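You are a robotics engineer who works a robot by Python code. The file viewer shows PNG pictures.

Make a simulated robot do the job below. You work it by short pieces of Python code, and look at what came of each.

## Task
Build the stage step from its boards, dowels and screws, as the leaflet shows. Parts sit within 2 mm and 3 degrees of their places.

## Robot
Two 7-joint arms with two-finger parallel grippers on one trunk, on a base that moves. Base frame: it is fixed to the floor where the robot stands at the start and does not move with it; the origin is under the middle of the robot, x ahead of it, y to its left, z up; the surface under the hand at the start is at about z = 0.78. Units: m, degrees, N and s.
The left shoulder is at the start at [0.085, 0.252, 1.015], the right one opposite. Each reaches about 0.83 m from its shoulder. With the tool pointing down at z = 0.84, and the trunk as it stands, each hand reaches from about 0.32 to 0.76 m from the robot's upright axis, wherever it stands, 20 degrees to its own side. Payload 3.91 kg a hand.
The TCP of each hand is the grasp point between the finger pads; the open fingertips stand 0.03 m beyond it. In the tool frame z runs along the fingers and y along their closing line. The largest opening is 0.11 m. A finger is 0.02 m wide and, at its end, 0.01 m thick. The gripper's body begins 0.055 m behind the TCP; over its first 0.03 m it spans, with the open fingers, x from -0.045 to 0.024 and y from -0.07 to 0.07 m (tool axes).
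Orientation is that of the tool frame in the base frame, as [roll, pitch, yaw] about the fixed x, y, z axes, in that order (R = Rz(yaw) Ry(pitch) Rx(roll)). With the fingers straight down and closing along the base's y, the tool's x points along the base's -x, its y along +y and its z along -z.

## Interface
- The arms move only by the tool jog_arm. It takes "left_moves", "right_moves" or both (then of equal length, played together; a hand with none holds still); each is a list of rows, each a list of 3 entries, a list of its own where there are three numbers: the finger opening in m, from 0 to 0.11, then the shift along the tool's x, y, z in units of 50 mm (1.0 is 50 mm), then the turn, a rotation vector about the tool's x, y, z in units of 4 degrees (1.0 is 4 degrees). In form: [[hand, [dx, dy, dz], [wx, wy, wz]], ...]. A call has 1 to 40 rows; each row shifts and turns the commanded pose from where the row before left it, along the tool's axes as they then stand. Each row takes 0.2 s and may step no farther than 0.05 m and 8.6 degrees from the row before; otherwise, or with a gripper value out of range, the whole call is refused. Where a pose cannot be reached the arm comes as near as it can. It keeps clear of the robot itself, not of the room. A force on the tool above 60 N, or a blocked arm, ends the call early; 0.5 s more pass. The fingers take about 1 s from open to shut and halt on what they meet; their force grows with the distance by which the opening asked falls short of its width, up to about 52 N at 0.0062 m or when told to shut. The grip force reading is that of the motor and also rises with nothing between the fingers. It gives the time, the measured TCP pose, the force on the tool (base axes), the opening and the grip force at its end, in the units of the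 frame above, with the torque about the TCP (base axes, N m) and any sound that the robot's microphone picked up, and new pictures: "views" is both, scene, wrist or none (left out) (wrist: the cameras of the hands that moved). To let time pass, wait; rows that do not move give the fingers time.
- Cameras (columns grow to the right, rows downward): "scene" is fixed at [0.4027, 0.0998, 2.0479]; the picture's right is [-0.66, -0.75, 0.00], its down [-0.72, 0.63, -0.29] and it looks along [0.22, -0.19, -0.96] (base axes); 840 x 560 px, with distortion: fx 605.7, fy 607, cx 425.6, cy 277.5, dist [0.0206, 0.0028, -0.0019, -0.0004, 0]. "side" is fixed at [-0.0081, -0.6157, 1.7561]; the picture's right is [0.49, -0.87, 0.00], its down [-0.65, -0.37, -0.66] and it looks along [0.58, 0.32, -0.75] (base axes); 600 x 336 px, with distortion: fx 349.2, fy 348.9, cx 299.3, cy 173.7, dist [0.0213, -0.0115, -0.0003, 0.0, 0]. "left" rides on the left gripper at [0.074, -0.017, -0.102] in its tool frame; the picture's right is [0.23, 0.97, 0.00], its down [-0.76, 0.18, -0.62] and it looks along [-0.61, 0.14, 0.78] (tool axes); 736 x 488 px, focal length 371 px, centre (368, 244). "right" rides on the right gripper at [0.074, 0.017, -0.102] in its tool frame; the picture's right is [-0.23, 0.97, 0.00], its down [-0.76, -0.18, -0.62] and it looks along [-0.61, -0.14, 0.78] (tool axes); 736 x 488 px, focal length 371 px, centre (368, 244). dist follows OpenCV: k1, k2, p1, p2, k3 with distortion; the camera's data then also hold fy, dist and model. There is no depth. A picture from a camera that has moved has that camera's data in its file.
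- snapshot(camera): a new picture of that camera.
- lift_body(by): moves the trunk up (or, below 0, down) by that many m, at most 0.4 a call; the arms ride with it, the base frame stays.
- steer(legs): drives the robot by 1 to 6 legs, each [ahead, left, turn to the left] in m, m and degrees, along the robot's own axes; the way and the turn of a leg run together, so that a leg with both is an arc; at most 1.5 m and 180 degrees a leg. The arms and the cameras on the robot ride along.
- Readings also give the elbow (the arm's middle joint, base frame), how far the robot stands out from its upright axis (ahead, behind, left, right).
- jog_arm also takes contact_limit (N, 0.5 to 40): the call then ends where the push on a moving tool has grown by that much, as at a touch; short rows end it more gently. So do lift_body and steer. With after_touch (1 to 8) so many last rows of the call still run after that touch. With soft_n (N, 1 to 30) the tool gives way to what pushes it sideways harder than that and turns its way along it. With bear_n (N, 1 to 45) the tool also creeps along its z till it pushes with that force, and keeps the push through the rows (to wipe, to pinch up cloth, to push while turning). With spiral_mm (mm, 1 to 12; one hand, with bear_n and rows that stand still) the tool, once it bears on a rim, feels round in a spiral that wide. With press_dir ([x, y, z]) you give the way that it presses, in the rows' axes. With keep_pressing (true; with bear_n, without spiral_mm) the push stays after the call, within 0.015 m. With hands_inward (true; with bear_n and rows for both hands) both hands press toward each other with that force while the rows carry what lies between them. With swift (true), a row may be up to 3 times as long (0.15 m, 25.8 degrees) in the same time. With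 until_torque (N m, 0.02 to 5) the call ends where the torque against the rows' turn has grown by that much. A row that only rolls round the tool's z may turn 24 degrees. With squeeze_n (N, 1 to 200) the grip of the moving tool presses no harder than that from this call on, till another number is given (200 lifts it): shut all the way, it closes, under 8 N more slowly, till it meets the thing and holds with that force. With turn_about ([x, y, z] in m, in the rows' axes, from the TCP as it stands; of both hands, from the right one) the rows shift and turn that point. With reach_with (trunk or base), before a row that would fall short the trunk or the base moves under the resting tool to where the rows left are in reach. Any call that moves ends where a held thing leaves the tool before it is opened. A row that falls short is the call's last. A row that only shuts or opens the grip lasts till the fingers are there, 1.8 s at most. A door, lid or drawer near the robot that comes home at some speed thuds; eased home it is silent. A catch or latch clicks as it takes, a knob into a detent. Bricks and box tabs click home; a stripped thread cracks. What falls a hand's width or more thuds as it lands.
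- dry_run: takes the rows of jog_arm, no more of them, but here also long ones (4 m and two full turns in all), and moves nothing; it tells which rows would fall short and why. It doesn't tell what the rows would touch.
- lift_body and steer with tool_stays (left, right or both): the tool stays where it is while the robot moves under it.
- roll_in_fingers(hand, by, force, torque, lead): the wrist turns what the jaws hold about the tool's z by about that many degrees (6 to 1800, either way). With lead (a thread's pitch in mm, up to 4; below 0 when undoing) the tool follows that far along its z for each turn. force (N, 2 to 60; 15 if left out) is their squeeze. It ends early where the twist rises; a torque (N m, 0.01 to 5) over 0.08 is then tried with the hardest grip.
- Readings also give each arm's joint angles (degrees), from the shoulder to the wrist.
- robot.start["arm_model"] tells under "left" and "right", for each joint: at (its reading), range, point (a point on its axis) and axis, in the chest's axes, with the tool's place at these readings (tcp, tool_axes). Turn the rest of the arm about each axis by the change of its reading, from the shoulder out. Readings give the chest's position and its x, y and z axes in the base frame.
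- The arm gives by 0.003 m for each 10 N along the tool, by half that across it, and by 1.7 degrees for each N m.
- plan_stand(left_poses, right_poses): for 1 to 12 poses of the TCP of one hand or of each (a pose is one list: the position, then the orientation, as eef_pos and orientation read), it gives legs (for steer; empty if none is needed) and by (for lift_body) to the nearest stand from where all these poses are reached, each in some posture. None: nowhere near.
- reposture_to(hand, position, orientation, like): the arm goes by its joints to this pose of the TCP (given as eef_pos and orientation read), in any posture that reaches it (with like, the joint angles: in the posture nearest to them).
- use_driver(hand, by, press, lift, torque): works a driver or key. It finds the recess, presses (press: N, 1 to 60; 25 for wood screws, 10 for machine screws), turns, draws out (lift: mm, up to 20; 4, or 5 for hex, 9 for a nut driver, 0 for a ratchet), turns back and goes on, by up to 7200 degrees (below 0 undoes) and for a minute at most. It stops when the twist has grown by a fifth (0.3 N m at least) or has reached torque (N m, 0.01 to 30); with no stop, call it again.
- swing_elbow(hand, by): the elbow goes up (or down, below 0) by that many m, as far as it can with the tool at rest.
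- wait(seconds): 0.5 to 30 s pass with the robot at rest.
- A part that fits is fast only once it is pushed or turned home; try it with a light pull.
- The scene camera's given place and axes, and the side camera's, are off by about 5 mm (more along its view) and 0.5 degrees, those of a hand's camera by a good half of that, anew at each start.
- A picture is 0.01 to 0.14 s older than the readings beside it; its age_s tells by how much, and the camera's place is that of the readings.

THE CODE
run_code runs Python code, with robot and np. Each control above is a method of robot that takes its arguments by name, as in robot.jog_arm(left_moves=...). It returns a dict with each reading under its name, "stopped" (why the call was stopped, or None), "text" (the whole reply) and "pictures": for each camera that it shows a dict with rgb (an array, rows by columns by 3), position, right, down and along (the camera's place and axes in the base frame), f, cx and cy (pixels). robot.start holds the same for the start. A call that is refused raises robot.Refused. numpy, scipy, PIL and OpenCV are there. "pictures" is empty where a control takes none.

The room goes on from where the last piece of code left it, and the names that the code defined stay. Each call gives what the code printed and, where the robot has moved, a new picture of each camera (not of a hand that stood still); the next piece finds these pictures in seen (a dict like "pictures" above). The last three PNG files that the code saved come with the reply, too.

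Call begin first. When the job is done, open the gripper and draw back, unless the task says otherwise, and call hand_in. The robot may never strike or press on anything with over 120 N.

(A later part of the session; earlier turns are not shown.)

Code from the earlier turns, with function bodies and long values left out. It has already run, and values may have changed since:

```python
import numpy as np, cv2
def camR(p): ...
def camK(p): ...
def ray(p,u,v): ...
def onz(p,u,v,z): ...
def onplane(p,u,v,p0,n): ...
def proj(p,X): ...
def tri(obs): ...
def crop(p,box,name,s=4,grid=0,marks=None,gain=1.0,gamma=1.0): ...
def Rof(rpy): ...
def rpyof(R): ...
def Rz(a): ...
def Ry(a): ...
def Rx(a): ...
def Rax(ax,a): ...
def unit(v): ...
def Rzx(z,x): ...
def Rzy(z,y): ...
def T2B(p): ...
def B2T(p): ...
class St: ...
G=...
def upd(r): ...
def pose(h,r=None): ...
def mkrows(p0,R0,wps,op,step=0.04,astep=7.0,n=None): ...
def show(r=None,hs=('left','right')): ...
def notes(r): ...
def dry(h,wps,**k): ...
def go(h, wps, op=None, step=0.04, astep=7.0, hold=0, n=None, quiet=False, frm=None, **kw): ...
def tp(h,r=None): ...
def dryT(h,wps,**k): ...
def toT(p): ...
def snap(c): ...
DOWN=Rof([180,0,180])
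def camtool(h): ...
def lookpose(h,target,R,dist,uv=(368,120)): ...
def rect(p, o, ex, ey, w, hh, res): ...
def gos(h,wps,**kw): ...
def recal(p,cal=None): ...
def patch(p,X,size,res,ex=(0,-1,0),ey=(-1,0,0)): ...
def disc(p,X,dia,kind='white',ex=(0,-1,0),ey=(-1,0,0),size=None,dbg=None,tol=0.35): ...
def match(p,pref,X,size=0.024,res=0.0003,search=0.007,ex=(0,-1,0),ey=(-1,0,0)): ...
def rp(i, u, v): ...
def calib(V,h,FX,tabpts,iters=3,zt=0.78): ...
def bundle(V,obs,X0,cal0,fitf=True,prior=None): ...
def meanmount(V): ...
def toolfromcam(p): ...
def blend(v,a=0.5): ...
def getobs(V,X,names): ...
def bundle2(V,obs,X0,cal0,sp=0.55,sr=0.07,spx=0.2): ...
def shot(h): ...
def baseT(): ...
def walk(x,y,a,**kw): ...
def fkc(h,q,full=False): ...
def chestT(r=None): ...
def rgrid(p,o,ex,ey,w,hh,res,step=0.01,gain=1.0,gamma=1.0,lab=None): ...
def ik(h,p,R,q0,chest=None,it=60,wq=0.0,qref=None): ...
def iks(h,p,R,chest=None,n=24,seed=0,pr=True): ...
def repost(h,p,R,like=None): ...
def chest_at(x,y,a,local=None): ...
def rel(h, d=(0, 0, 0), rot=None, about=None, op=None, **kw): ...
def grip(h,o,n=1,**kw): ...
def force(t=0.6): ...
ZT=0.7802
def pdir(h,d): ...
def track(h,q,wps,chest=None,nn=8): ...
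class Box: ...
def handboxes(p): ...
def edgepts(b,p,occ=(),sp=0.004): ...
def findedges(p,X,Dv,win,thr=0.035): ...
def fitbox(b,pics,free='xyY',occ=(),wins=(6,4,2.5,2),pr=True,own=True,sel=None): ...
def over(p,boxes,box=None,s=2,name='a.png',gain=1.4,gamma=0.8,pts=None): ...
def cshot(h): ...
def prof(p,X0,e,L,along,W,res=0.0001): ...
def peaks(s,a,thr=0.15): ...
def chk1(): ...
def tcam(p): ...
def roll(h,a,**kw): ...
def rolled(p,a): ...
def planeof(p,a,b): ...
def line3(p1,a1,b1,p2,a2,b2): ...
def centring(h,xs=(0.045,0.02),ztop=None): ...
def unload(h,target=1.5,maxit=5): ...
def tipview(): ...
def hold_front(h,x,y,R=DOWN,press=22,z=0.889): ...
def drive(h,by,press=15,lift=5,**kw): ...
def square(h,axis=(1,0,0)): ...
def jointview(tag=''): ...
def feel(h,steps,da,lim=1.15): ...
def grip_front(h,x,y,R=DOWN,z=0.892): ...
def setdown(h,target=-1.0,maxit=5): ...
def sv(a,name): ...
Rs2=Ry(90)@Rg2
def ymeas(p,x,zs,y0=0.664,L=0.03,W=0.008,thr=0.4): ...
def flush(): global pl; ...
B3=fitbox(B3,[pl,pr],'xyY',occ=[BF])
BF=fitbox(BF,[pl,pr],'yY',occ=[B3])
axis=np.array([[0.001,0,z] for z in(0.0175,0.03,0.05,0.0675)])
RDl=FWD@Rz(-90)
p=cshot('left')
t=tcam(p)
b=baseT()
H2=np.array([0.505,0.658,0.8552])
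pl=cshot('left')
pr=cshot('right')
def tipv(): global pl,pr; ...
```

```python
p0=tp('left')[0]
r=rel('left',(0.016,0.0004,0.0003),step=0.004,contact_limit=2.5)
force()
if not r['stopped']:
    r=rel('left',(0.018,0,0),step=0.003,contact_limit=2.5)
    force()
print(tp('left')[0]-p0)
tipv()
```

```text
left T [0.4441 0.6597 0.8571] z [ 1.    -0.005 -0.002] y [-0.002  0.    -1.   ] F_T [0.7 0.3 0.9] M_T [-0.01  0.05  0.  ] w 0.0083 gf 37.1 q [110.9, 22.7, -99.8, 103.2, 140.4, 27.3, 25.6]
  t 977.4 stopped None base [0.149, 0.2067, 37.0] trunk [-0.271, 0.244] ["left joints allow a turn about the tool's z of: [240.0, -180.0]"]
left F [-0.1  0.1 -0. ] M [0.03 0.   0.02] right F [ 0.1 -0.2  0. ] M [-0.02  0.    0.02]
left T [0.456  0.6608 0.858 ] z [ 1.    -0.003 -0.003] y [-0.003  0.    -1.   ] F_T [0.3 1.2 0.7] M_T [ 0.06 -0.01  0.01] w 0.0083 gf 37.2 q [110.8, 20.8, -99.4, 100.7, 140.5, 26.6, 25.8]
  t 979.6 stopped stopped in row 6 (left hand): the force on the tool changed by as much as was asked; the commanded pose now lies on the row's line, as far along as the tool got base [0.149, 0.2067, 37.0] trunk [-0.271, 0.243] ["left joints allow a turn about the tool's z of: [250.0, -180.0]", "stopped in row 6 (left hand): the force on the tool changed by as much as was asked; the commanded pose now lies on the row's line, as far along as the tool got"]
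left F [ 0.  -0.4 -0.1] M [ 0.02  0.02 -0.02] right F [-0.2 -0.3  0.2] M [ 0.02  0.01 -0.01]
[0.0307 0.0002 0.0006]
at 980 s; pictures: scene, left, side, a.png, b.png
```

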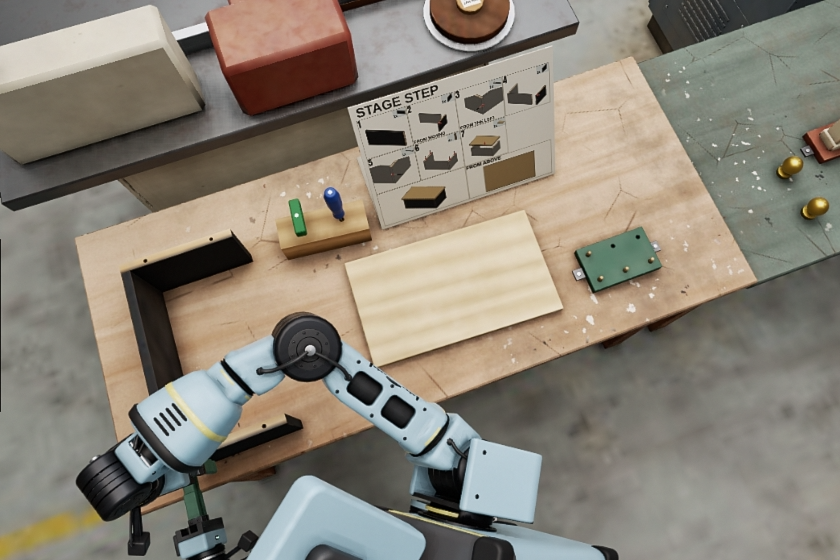

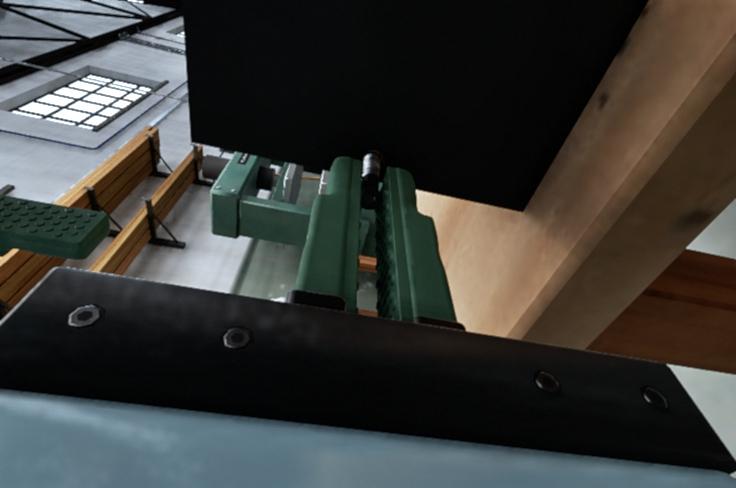

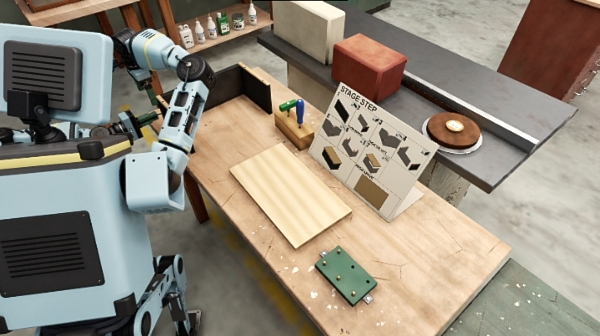

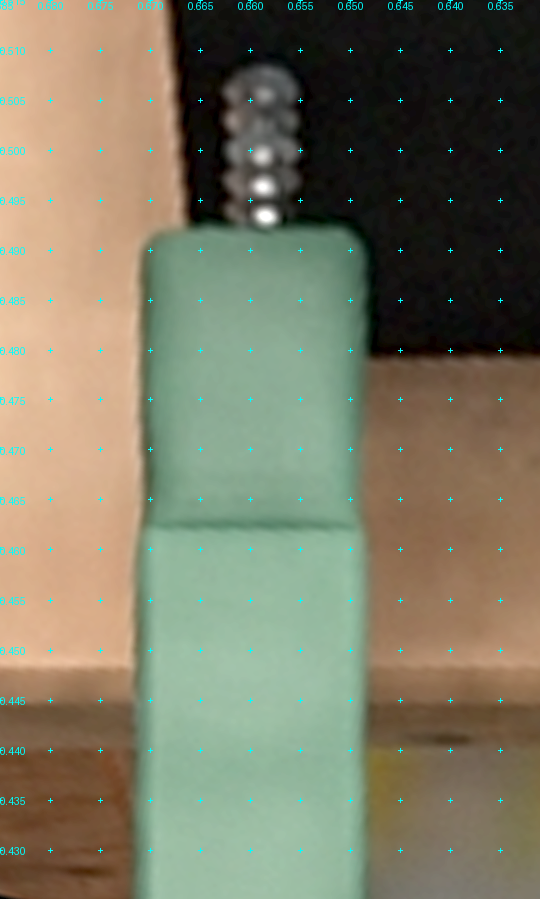

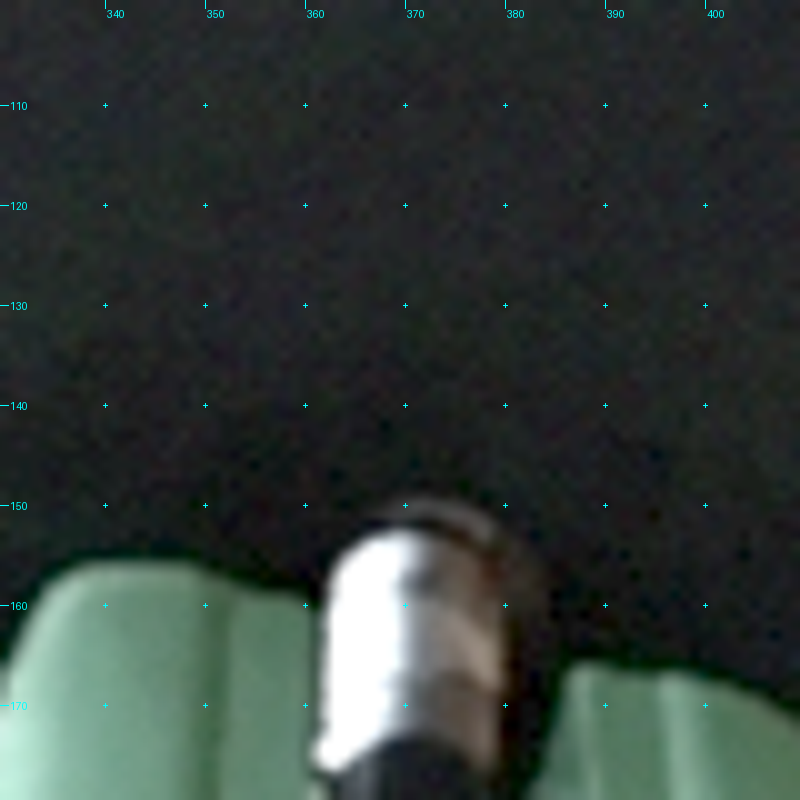

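```python
import dis
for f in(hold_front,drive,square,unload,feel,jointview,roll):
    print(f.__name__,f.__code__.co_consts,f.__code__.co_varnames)
def mini(f):
    out=[]
    for i in dis.get_instructions(f):
        if i.opname.startswith(('LOAD_','STORE_','KW_','BINARY_OP','COMPARE','CALL','POP_JUMP','RETURN','UNARY')): out.append((i.argrepr or i.opname)[:40] if not i.opname.startswith('STORE') else '->'+i.argrepr)
    print(' '.join(out))
mini(hold_front); print(); mini(drive); print(); mini(square); print(); mini(unload)
```

```text
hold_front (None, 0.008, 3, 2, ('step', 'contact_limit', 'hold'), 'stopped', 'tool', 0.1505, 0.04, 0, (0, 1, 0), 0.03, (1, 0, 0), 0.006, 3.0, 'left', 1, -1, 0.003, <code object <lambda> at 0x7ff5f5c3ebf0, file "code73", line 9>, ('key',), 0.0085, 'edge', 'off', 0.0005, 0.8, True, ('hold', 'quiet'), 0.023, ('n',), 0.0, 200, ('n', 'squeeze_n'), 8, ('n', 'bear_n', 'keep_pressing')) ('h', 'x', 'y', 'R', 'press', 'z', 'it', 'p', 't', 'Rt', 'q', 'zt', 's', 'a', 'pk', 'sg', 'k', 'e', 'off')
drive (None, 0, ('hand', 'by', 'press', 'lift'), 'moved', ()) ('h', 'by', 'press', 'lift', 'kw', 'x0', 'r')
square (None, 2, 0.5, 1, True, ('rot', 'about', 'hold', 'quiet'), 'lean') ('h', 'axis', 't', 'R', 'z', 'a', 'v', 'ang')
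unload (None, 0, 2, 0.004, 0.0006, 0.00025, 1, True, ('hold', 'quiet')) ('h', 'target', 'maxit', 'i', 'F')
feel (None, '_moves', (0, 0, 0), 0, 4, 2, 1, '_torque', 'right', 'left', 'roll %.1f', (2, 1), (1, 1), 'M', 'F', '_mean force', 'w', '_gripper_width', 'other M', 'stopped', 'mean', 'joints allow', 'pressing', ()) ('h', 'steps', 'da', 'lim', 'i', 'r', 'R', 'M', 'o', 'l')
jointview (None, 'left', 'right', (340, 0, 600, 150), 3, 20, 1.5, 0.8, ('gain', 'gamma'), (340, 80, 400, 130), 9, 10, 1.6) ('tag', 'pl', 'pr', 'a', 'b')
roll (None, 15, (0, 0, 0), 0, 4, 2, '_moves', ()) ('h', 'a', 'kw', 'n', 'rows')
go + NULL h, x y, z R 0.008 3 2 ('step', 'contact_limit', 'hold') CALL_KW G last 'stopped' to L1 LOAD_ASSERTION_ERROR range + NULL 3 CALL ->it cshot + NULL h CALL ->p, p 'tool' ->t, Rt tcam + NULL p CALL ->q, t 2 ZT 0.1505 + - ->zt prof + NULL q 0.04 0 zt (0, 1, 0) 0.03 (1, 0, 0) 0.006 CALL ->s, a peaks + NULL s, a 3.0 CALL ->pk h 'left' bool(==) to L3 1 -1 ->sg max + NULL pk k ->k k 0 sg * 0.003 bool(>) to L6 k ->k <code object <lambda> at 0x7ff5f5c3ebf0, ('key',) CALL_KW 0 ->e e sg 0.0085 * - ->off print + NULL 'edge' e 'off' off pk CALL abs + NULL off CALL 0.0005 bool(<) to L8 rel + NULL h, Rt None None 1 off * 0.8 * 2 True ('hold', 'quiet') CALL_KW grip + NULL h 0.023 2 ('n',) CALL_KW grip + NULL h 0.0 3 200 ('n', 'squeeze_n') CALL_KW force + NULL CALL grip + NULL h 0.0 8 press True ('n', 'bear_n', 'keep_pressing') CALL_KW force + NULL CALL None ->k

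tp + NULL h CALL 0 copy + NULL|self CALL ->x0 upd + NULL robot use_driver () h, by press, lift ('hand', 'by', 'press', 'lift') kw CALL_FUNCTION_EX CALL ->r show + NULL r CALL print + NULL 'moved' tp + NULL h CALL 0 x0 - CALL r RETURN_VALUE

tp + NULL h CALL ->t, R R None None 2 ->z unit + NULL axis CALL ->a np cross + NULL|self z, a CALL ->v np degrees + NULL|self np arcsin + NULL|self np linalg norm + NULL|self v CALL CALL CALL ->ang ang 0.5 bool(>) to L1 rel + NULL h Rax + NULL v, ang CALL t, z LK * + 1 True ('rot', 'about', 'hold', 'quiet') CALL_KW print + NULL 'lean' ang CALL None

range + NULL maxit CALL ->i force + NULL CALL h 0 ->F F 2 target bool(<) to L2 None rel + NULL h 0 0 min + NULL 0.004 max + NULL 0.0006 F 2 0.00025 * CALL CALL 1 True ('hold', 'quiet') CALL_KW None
at 980 s; pictures: none, as the robot has not moved
```

```python
gos('right',[(np.array([0.585,0.659,0.985]),DOWN)],op=0.05,step=0.03)
hold_front('right',0.585,0.659)
pl=cshot('left'); pr=cshot('right')
sv(crop(pl,(180,0,620,260),None,3,grid=20,gain=2,gamma=0.6),'b.png')
```

```text
right T [0.5855 0.6573 0.9863] z [ 0.002 -0.003 -1.   ] y [ 0.     1.    -0.003] F_T [-0.2 -0.4 -0.8] M_T [0.04 0.   0.  ] w 0.0505 gf 0.1 q [150.4, 27.9, -106.7, 66.6, 111.9, -95.2, 94.6]
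  t 981.5 stopped None base [0.149, 0.2067, 37.0] trunk [-0.271, 0.243] ["right joints allow a turn about the tool's z of: [80.0, -270.0]"]
right T [0.5842 0.6607 0.8876] z [-0.002  0.002 -1.   ] y [0.003 1.    0.002] F_T [ 0.7  0.7 -0.2] M_T [ 0.05 -0.02  0.  ] w 0.0505 gf 0.0 q [142.7, 30.2, -109.0, 72.7, 107.6, -85.2, 97.5]
  t 985.9 stopped None base [0.149, 0.2067, 37.0] trunk [-0.271, 0.243] ['left_mean force: [0.11, 0.47, -0.41]', 'right_mean force: [-0.09, 0.3, -0.39]', "right joints allow a turn about the tool's z of: [80.0, -270.0]"]
edge -0.0116 off -0.0030999999999999986 [(-0.0131, 7.89), (-0.0125, 7.15), (-0.0116, 8.34), (0.0057, 4.1), (0.013, 19.56)]
edge -0.0131 off -0.0046 [(-0.0131, 7.8), (-0.0125, 7.47), (-0.0115, 6.15), (-0.0077, 5.17), (0.0098, 4.82), (0.0137, 20.79)]
edge -0.0129 off -0.004399999999999999 [(-0.0129, 7.72), (-0.0123, 7.15), (-0.0113, 5.97), (-0.0046, 5.6), (0.0128, 5.02), (0.0146, 22.22)]
right T [0.5867 0.6514 0.8864] z [-0.002  0.003 -1.   ] y [0.    1.    0.003] F_T [ 1.4  3.9 -0.8] M_T [-0.18  0.02  0.05] w 0.0237 gf 1.5 q [143.1, 32.1, -109.0, 75.8, 107.0, -84.8, 98.6]
  t 989.0 stopped None base [0.149, 0.2067, 37.0] trunk [-0.271, 0.243] ['left_mean force: [-0.82, -1.25, 0.15]', 'right_mean force: [1.13, 1.73, 0.0]', "right joints allow a turn about the tool's z of: [80.0, -270.0]"]
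right T [0.5864 0.6512 0.8864] z [-0.002 -0.    -1.   ] y [-0.003  1.    -0.   ] F_T [ 1.5  2.4 -0.6] M_T [-0.25  0.06  0.14] w 0.018 gf 52.0 q [143.1, 31.9, -109.0, 75.5, 107.2, -85.2, 98.3]
  t 990.0 stopped None base [0.149, 0.2067, 37.0] trunk [-0.271, 0.243] ['left_mean force: [-1.48, -1.36, 0.23]', 'right_mean force: [2.23, 2.29, 0.16]', "right joints allow a turn about the tool's z of: [80.0, -270.0]"]
left F [-1.2 -0.8  0.6] M [ 0.02 -0.06 -0.06] right F [1.7 2.5 0.2] M [-0.27  0.04  0.13]
right T [0.5864 0.6512 0.8864] z [-0.002 -0.    -1.   ] y [-0.003  1.    -0.   ] F_T [ 3.8 -0.1 21.4] M_T [-0.56  0.1   0.14] w 0.018 gf 51.7 q [142.7, 31.8, -108.6, 75.1, 107.0, -85.4, 98.1]
  t 992.4 stopped None base [0.149, 0.2067, 37.0] trunk [-0.271, 0.243] ['left_mean force: [0.46, 0.53, -0.85]', 'right_mean force: [2.53, -0.76, 18.55]', 'right_still pressing with: 22', "right joints allow a turn about the tool's z of: [70.0, -270.0]"]
left F [ 0.1  0.7 -1.2] M [-0.01  0.06  0.03] right F [ 3.9 -0.4 21.1] M [-0.58  0.18  0.14]
at 993 s; pictures: scene, right, side, b.png
```

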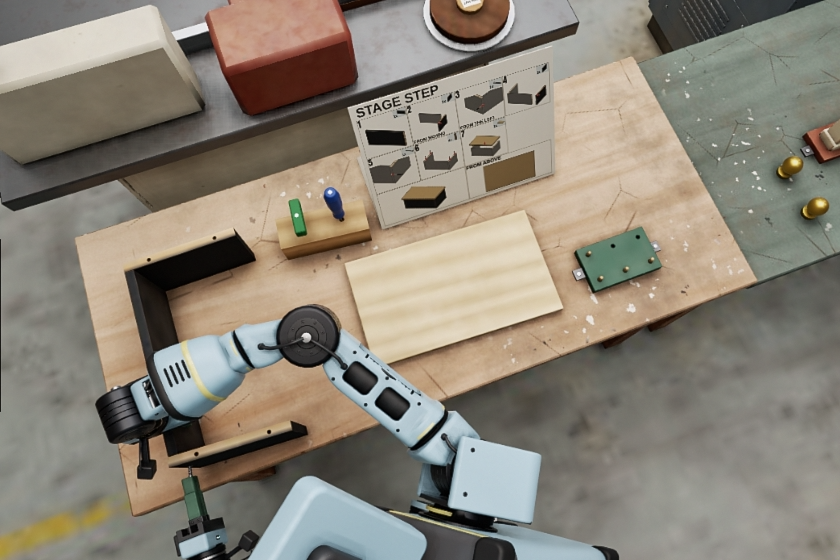

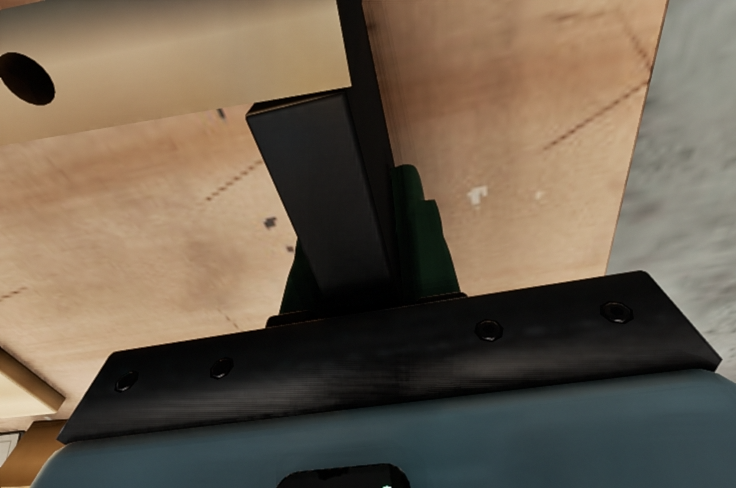

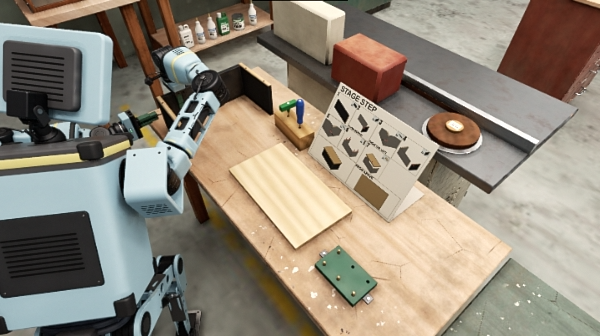

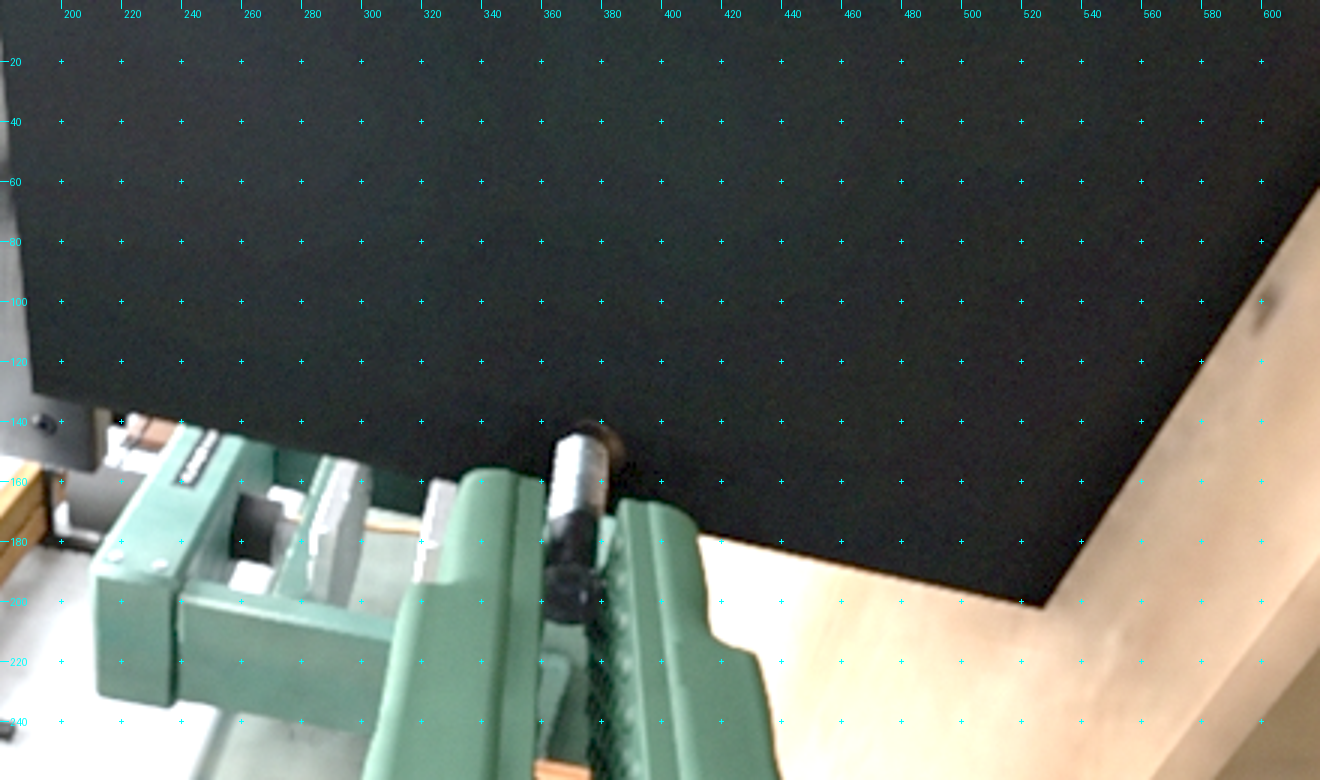

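```python
ps=snap('scene')
sv(rgrid(pr,(0.56,0.68,0.9303),(0,-1,0),(-1,0,0),0.10,0.06,0.0001,step=0.005,gain=2,gamma=0.7),'a.png')
sv(crop(ps,(100,400,330,520),None,6,grid=20,gain=1.3,gamma=0.8),'b.png')
t=tcam(pl)
sv(crop(pl,(320,100,430,230),None,8,grid=10,gain=1.6,gamma=0.7,marks=proj(t,axis)),'c.png')
```

```text
at 993 s; pictures: a.png, b.png, c.png
```

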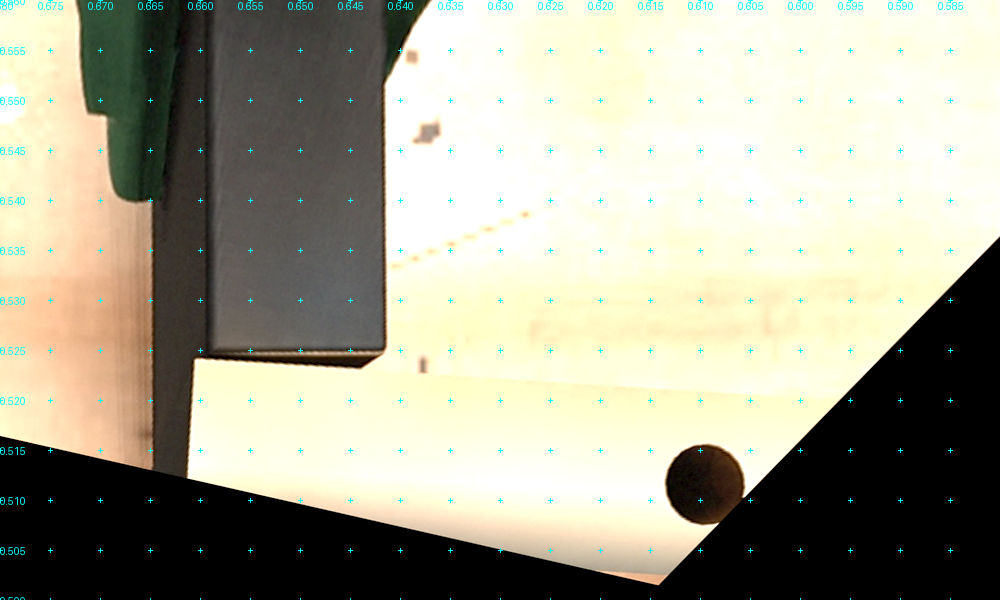

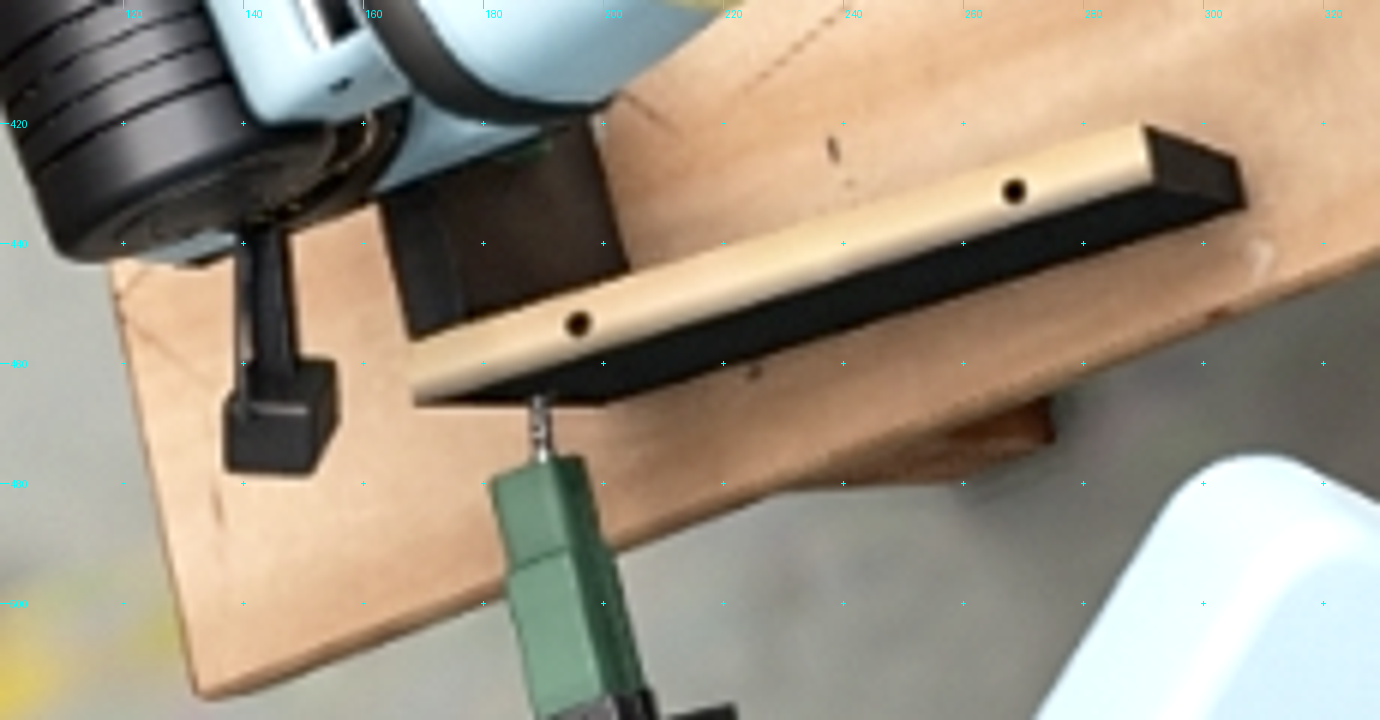

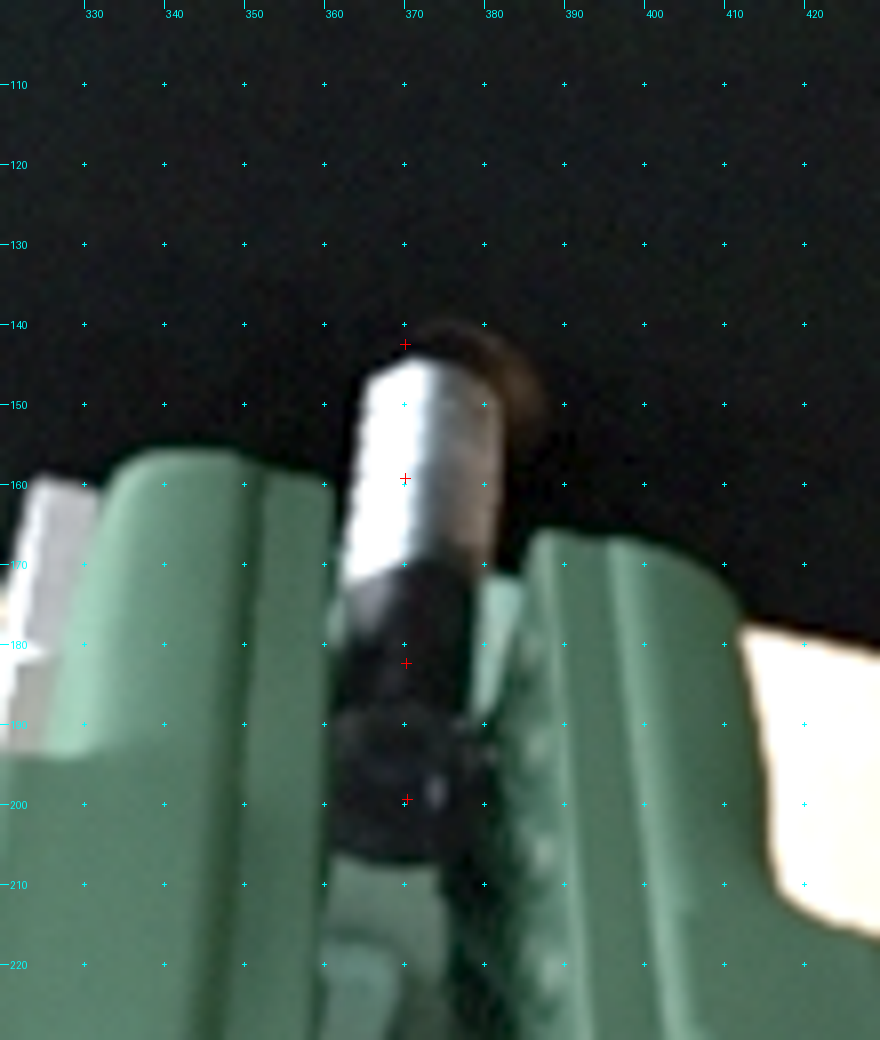

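```python
r=rel('left',(0.0022,-0.0042,-0.0005),step=0.0015,contact_limit=4); force()
r=rel('left',(0.001,-0.0042,-0.0005),step=0.0015,contact_limit=4); force()
pl=cshot('left'); pr=cshot('right'); t=tcam(pl)
sv(rgrid(pr,(0.56,0.68,0.9303),(0,-1,0),(-1,0,0),0.10,0.06,0.0001,step=0.005,gain=1.2,gamma=0.7),'a.png')
sv(crop(pl,(320,100,430,230),None,8,grid=10,gain=1.6,gamma=0.7,marks=proj(t,axis)),'c.png')
```

```text
left T [0.4558 0.6579 0.857 ] z [ 1.     0.005 -0.002] y [-0.002  0.002 -1.   ] F_T [-4.2  1.6 -0.7] M_T [0.01 0.04 0.04] w 0.0083 gf 37.1 q [110.8, 20.2, -99.8, 100.7, 141.2, 27.7, 25.2]
  t 994.1 stopped None base [0.149, 0.2067, 37.0] trunk [-0.271, 0.243] ['right_still pressing with: 22', "left joints allow a turn about the tool's z of: [250.0, -180.0]"]
left F [-3.6  1.5 -0.8] M [0.   0.   0.07] right F [ 3.9 -0.5 20.6] M [-0.58  0.18  0.12]
left T [0.4569 0.653  0.8583] z [1.    0.005 0.   ] y [-0.     0.003 -1.   ] F_T [-4.6  1.7  0.3] M_T [-0.02 -0.02  0.09] w 0.0083 gf 36.8 q [110.8, 20.0, -100.0, 101.1, 141.6, 28.5, 24.8]
  t 995.7 stopped None base [0.149, 0.2067, 37.0] trunk [-0.271, 0.243] ['right_still pressing with: 22', "left joints allow a turn about the tool's z of: [250.0, -180.0]"]
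left F [-4.5  1.5 -0.2] M [-0.02 -0.01  0.08] right F [ 4.1 -0.4 20.6] M [-0.59  0.14  0.14]
at 996 s; pictures: scene, left, side, a.png, c.png
```

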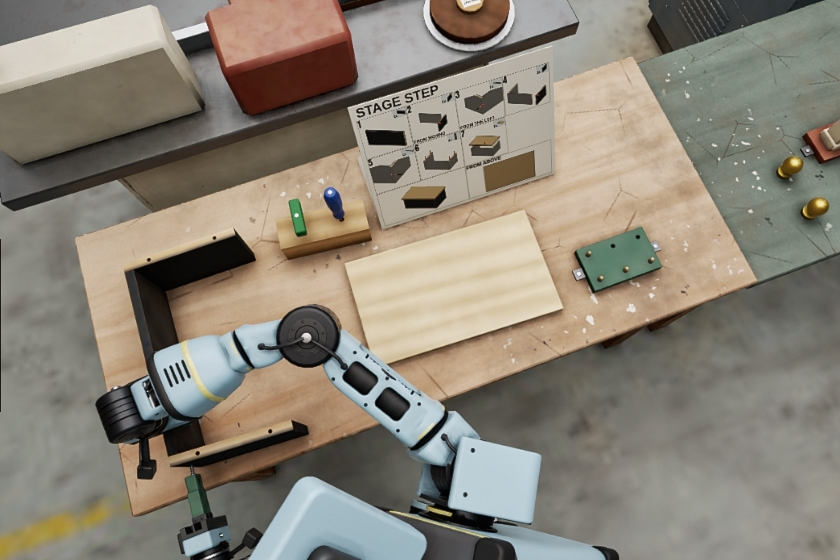

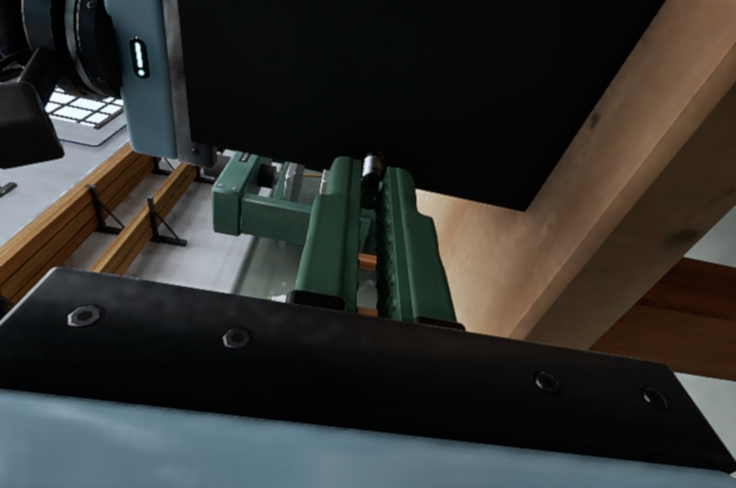

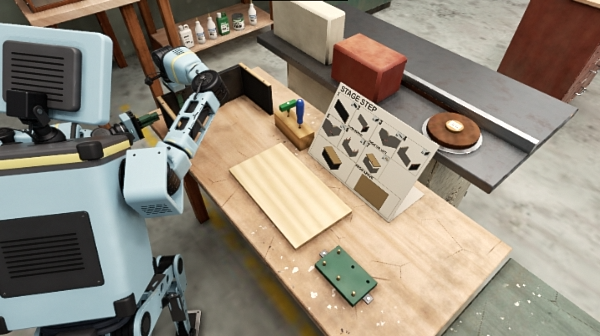

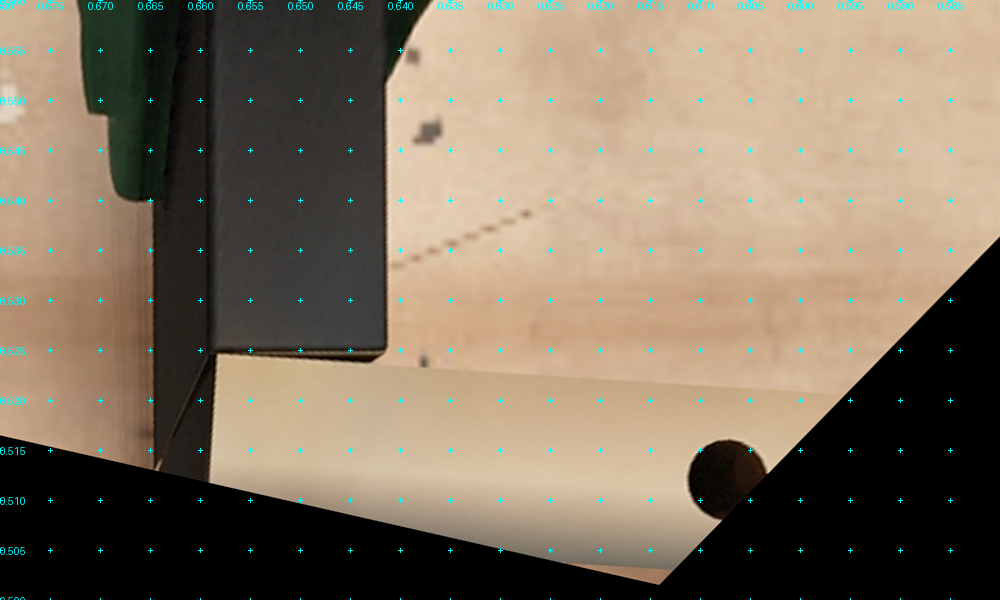

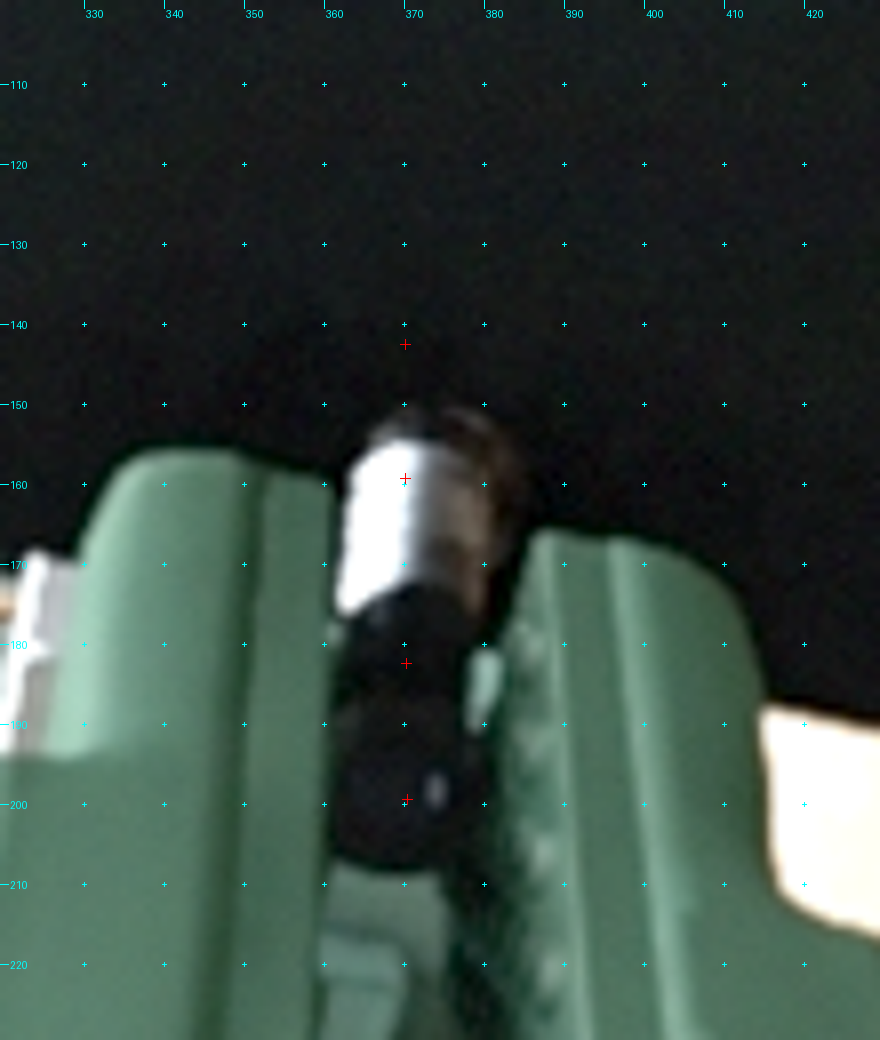

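```python
rel('left',(-0.0012,0.0004,0)); force()
unload('right')
f=force()['right'][0]
grip('right',0.024,n=3); grip('right',0.05,n=2)
rel('right',(0,0,0.10),step=0.025)
gos('right',[(np.array([0.51,0.55,1.0]),Rs2)],op=0.06,step=0.03)
pr=cshot('right')
B3=Box([0.018,0.220,0.150],[0.5095,0.549,ZT+0.075],Rz(-3.5))
BF=Box([0.364,0.018,0.150],[0.525+0.182,0.6505,ZT+0.075],Rz(0))
B3=fitbox(B3,[pr],'xY',occ=[BF]); BF=fitbox(BF,[pr],'yY',occ=[B3])
over(pr,[B3,BF],name='b.png')
force()
```

```text
left T [0.458  0.6517 0.8579] z [1.    0.003 0.002] y [ 0.002  0.002 -1.   ] F_T [-2.9  0.8 -0.1] M_T [ 0.01 -0.09  0.1 ] w 0.0083 gf 37.2 q [110.7, 20.0, -99.9, 101.1, 141.4, 28.5, 24.8]
  t 996.8 stopped None base [0.149, 0.2067, 37.0] trunk [-0.271, 0.243] ['right_still pressing with: 22', "left joints allow a turn about the tool's z of: [250.0, -180.0]"]
left F [-3.4  1.6  0.5] M [-0.01 -0.1   0.08] right F [ 4.2 -0.1 20.6] M [-0.56  0.14  0.19]
left F [-3.4  1.1  0.4] M [-0.01 -0.08  0.07] right F [ 4.   0.2 20.9] M [-0.55  0.17  0.14]
left F [-3.   0.4  0.2] M [ 0.   -0.03  0.01] right F [ 2.8  0.7 13.2] M [-0.5   0.14  0.15]
left F [-3.  -0.4  0.2] M [-0.03 -0.06 -0.02] right F [3.3 3.2 8.2] M [-0.42  0.13  0.13]
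left F [-3.3 -0.7  0.3] M [ 0.04 -0.06 -0.03] right F [2.6 4.3 4.2] M [-0.31  0.1   0.12]
left F [-3.6 -0.4  0.7] M [ 0.   -0.06  0.  ] right F [2.6 3.7 2.6] M [-0.31  0.1   0.11]
left F [-2.8 -0.4  0.8] M [-0.03 -0.07 -0.01] right F [-0.9  2.3  1.4] M [-0.21  0.02  0.13]
right T [0.5853 0.6517 0.8849] z [-0.     0.005 -1.   ] y [-0.003  1.     0.005] F_T [-0.3 -0.3 -0.4] M_T [-0.01 -0.    0.03] w 0.0239 gf 0.1 q [142.6, 32.3, -108.3, 75.9, 106.3, -85.0, 98.5]
  t 1005.3 stopped None base [0.149, 0.2067, 37.0] trunk [-0.272, 0.243] ['left_mean force: [-2.8, 0.91, 0.84]', 'right_mean force: [0.13, 0.25, 0.19]', "right joints allow a turn about the tool's z of: [80.0, -270.0]"]
right T [0.5851 0.6518 0.8851] z [ 0.002  0.007 -1.   ] y [-0.004  1.     0.007] F_T [ 0.1 -0.2  0.3] M_T [0.01 0.   0.02] w 0.0498 gf 0.0 q [142.6, 32.3, -108.3, 76.0, 106.3, -85.0, 98.6]
  t 1006.1 stopped None base [0.149, 0.2067, 37.0] trunk [-0.272, 0.243] ['left_mean force: [-2.71, 0.91, 0.64]', 'right_mean force: [0.2, 0.05, -0.14]', "right joints allow a turn about the tool's z of: [80.0, -270.0]"]
right T [0.5865 0.6509 0.9861] z [-0.     0.005 -1.   ] y [-0.003  1.     0.005] F_T [ 1.1 -0.1  0.4] M_T [-0.   -0.02 -0.01] w 0.0498 gf 0.1 q [150.4, 29.6, -105.0, 68.6, 111.0, -95.7, 95.1]
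  t 1007.3 stopped None base [0.149, 0.2067, 37.0] trunk [-0.272, 0.243] ["right joints allow a turn about the tool's z of: [80.0, -270.0]"]
right T [0.5074 0.5498 0.9997] z [ 0.003  0.003 -1.   ] y [-1.    -0.002 -0.003] F_T [0.7 0.1 0.1] M_T [-0.02 -0.03  0.  ] w 0.0598 gf 0.1 q [150.5, 43.8, -93.0, 102.3, 111.0, -100.1, 28.0]
  t 1010.3 stopped None base [0.149, 0.2067, 37.0] trunk [-0.272, 0.243] ["right joints allow a turn about the tool's z of: [150.0, -200.0]"]
Box d [0.018 0.22  0.15 ] c [0.5073 0.549  0.8552] rpy [ 0.    0.   -3.64] n 112 med 0.10 inl 0.97 sd {'x': 0.01, 'Y': 0.01}
Box d [0.364 0.018 0.15 ] c [0.707  0.6522 0.8552] rpy [0.   0.   0.36] n 83 med 0.11 inl 1.00 sd {'y': 0.02, 'Y': 0.01}
left F [-2.5  0.8  1.6] M [ 0.01 -0.1   0.06] right F [0.4 0.1 0.3] M [ 0.01  0.04 -0.02]
at 1011 s; pictures: scene, right, side, b.png
```

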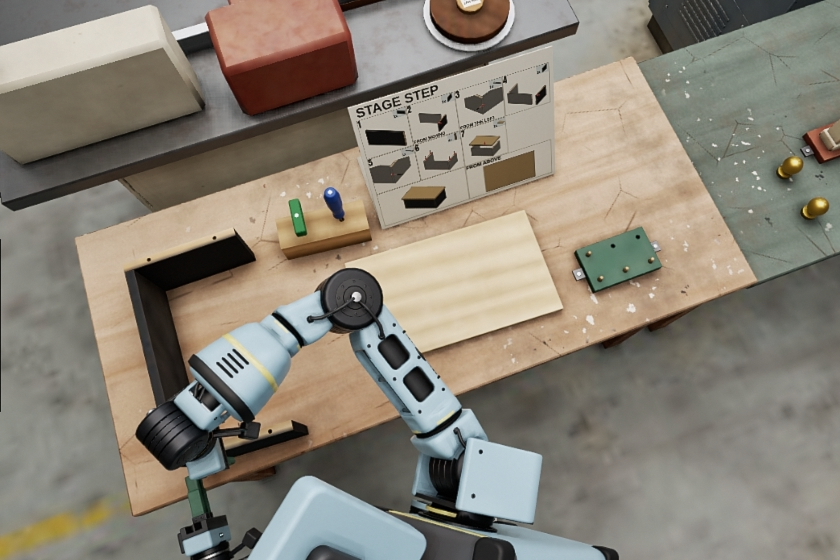

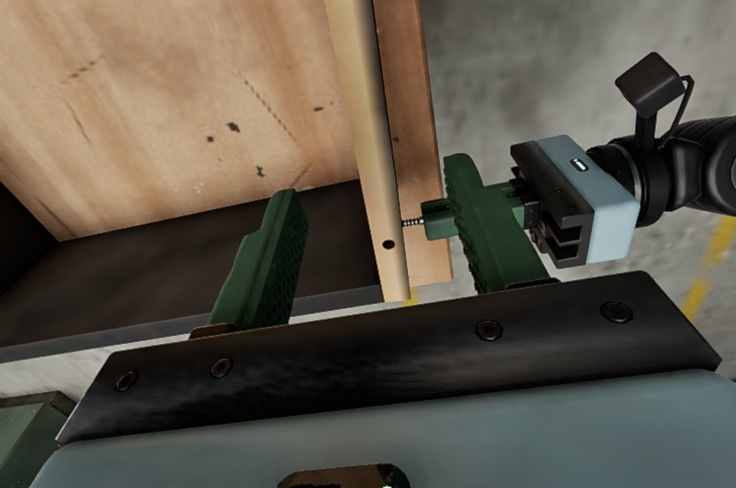

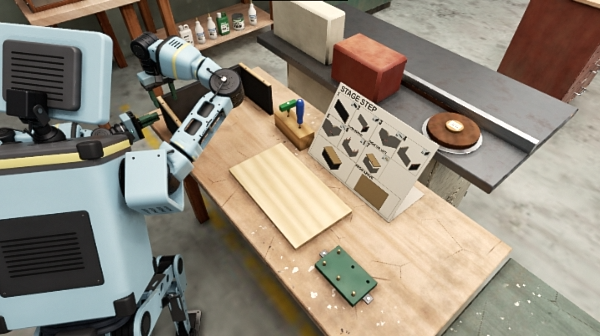

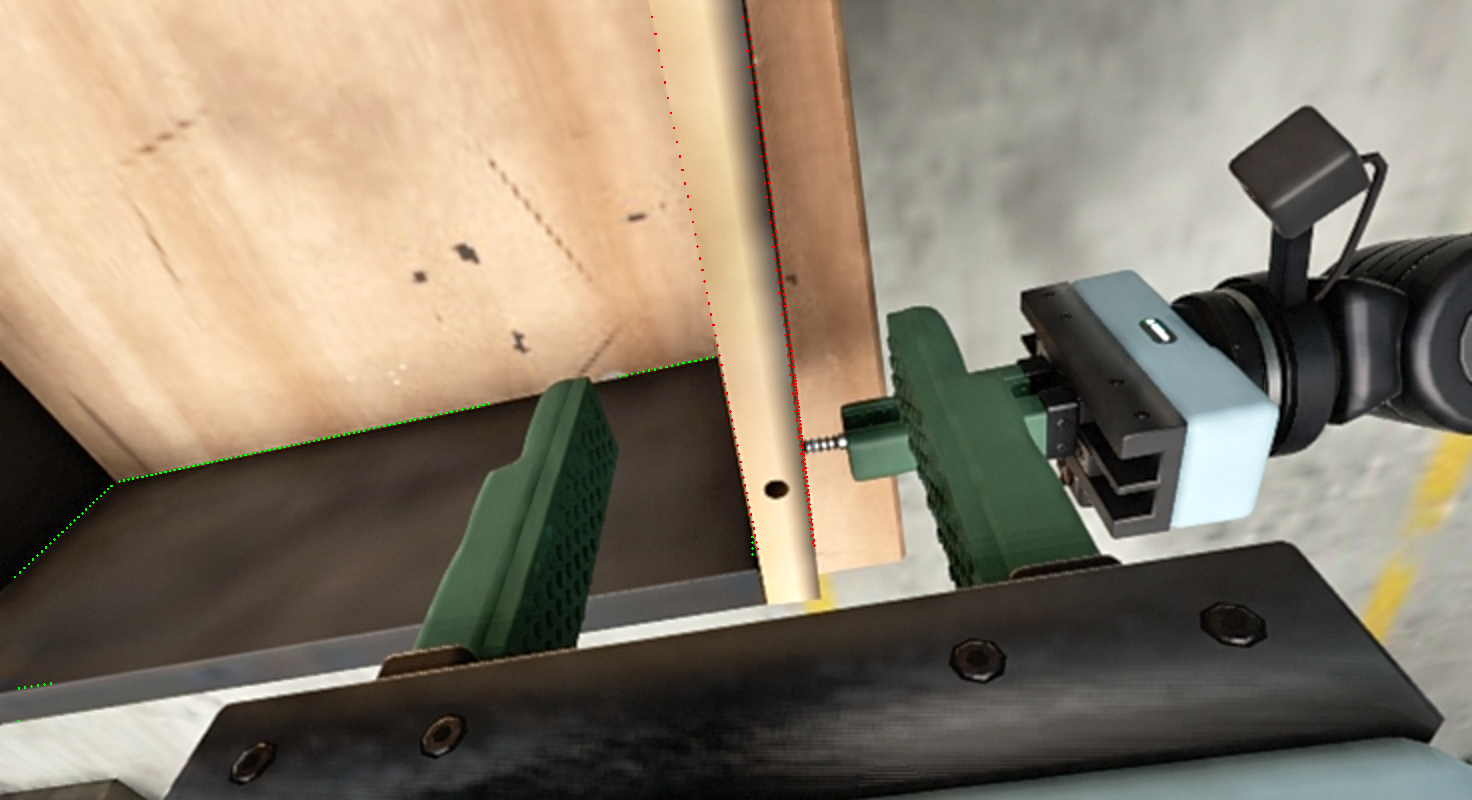

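```python
Rk=Rz(B3.yaw())@Rs2
gos('right',[(np.array([B3.c[0],0.549,0.975]),Rk),(np.array([B3.c[0],0.549,0.908]),Rk)],step=0.012,contact_limit=3)
pr=cshot('right'); t=tcam(pr); zt=pr['tool'][0][2]-0.9303
for xx in(0.03,0.06):
    s,a=prof(t,np.array([xx,0,zt]),(0,1,0),0.04,(1,0,0),0.006); print(xx,peaks(s,a,2))
sv(rgrid(t,(0.085,-0.025,zt),(0,1,0),(-1,0,0),0.05,0.07,0.0001,step=0.005,gain=1.2,gamma=0.8),'a.png')
```

```text
right T [0.5074 0.5492 0.9086] z [-0.005 -0.001 -1.   ] y [-0.998  0.065  0.005] F_T [0.1 0.6 0.4] M_T [-0.    0.01  0.02] w 0.0598 gf 0.0 q [143.8, 46.3, -98.8, 108.7, 104.0, -90.4, 33.3]
  t 1015.0 stopped None base [0.149, 0.2067, 37.0] trunk [-0.272, 0.243] ["right joints allow a turn about the tool's z of: [140.0, -200.0]"]
0.03 [(-0.0137, 36.85), (-0.0095, 2.1), (-0.0089, 20.43), (0.002, 2.06), (0.0028, 2.17), (0.0096, 4.15), (0.0133, 15.98), (0.014, 2.41), (0.0154, 3.8)]
0.06 [(-0.0089, 11.7), (0.0029, 2.28), (0.0034, 2.26), (0.004, 2.2), (0.0052, 2.02), (0.0069, 2.2), (0.0097, 14.33), (0.0133, 18.88), (0.014, 2.49), (0.0151, 3.51), (0.0161, 2.3)]
at 1015 s; pictures: scene, right, side, a.png
```

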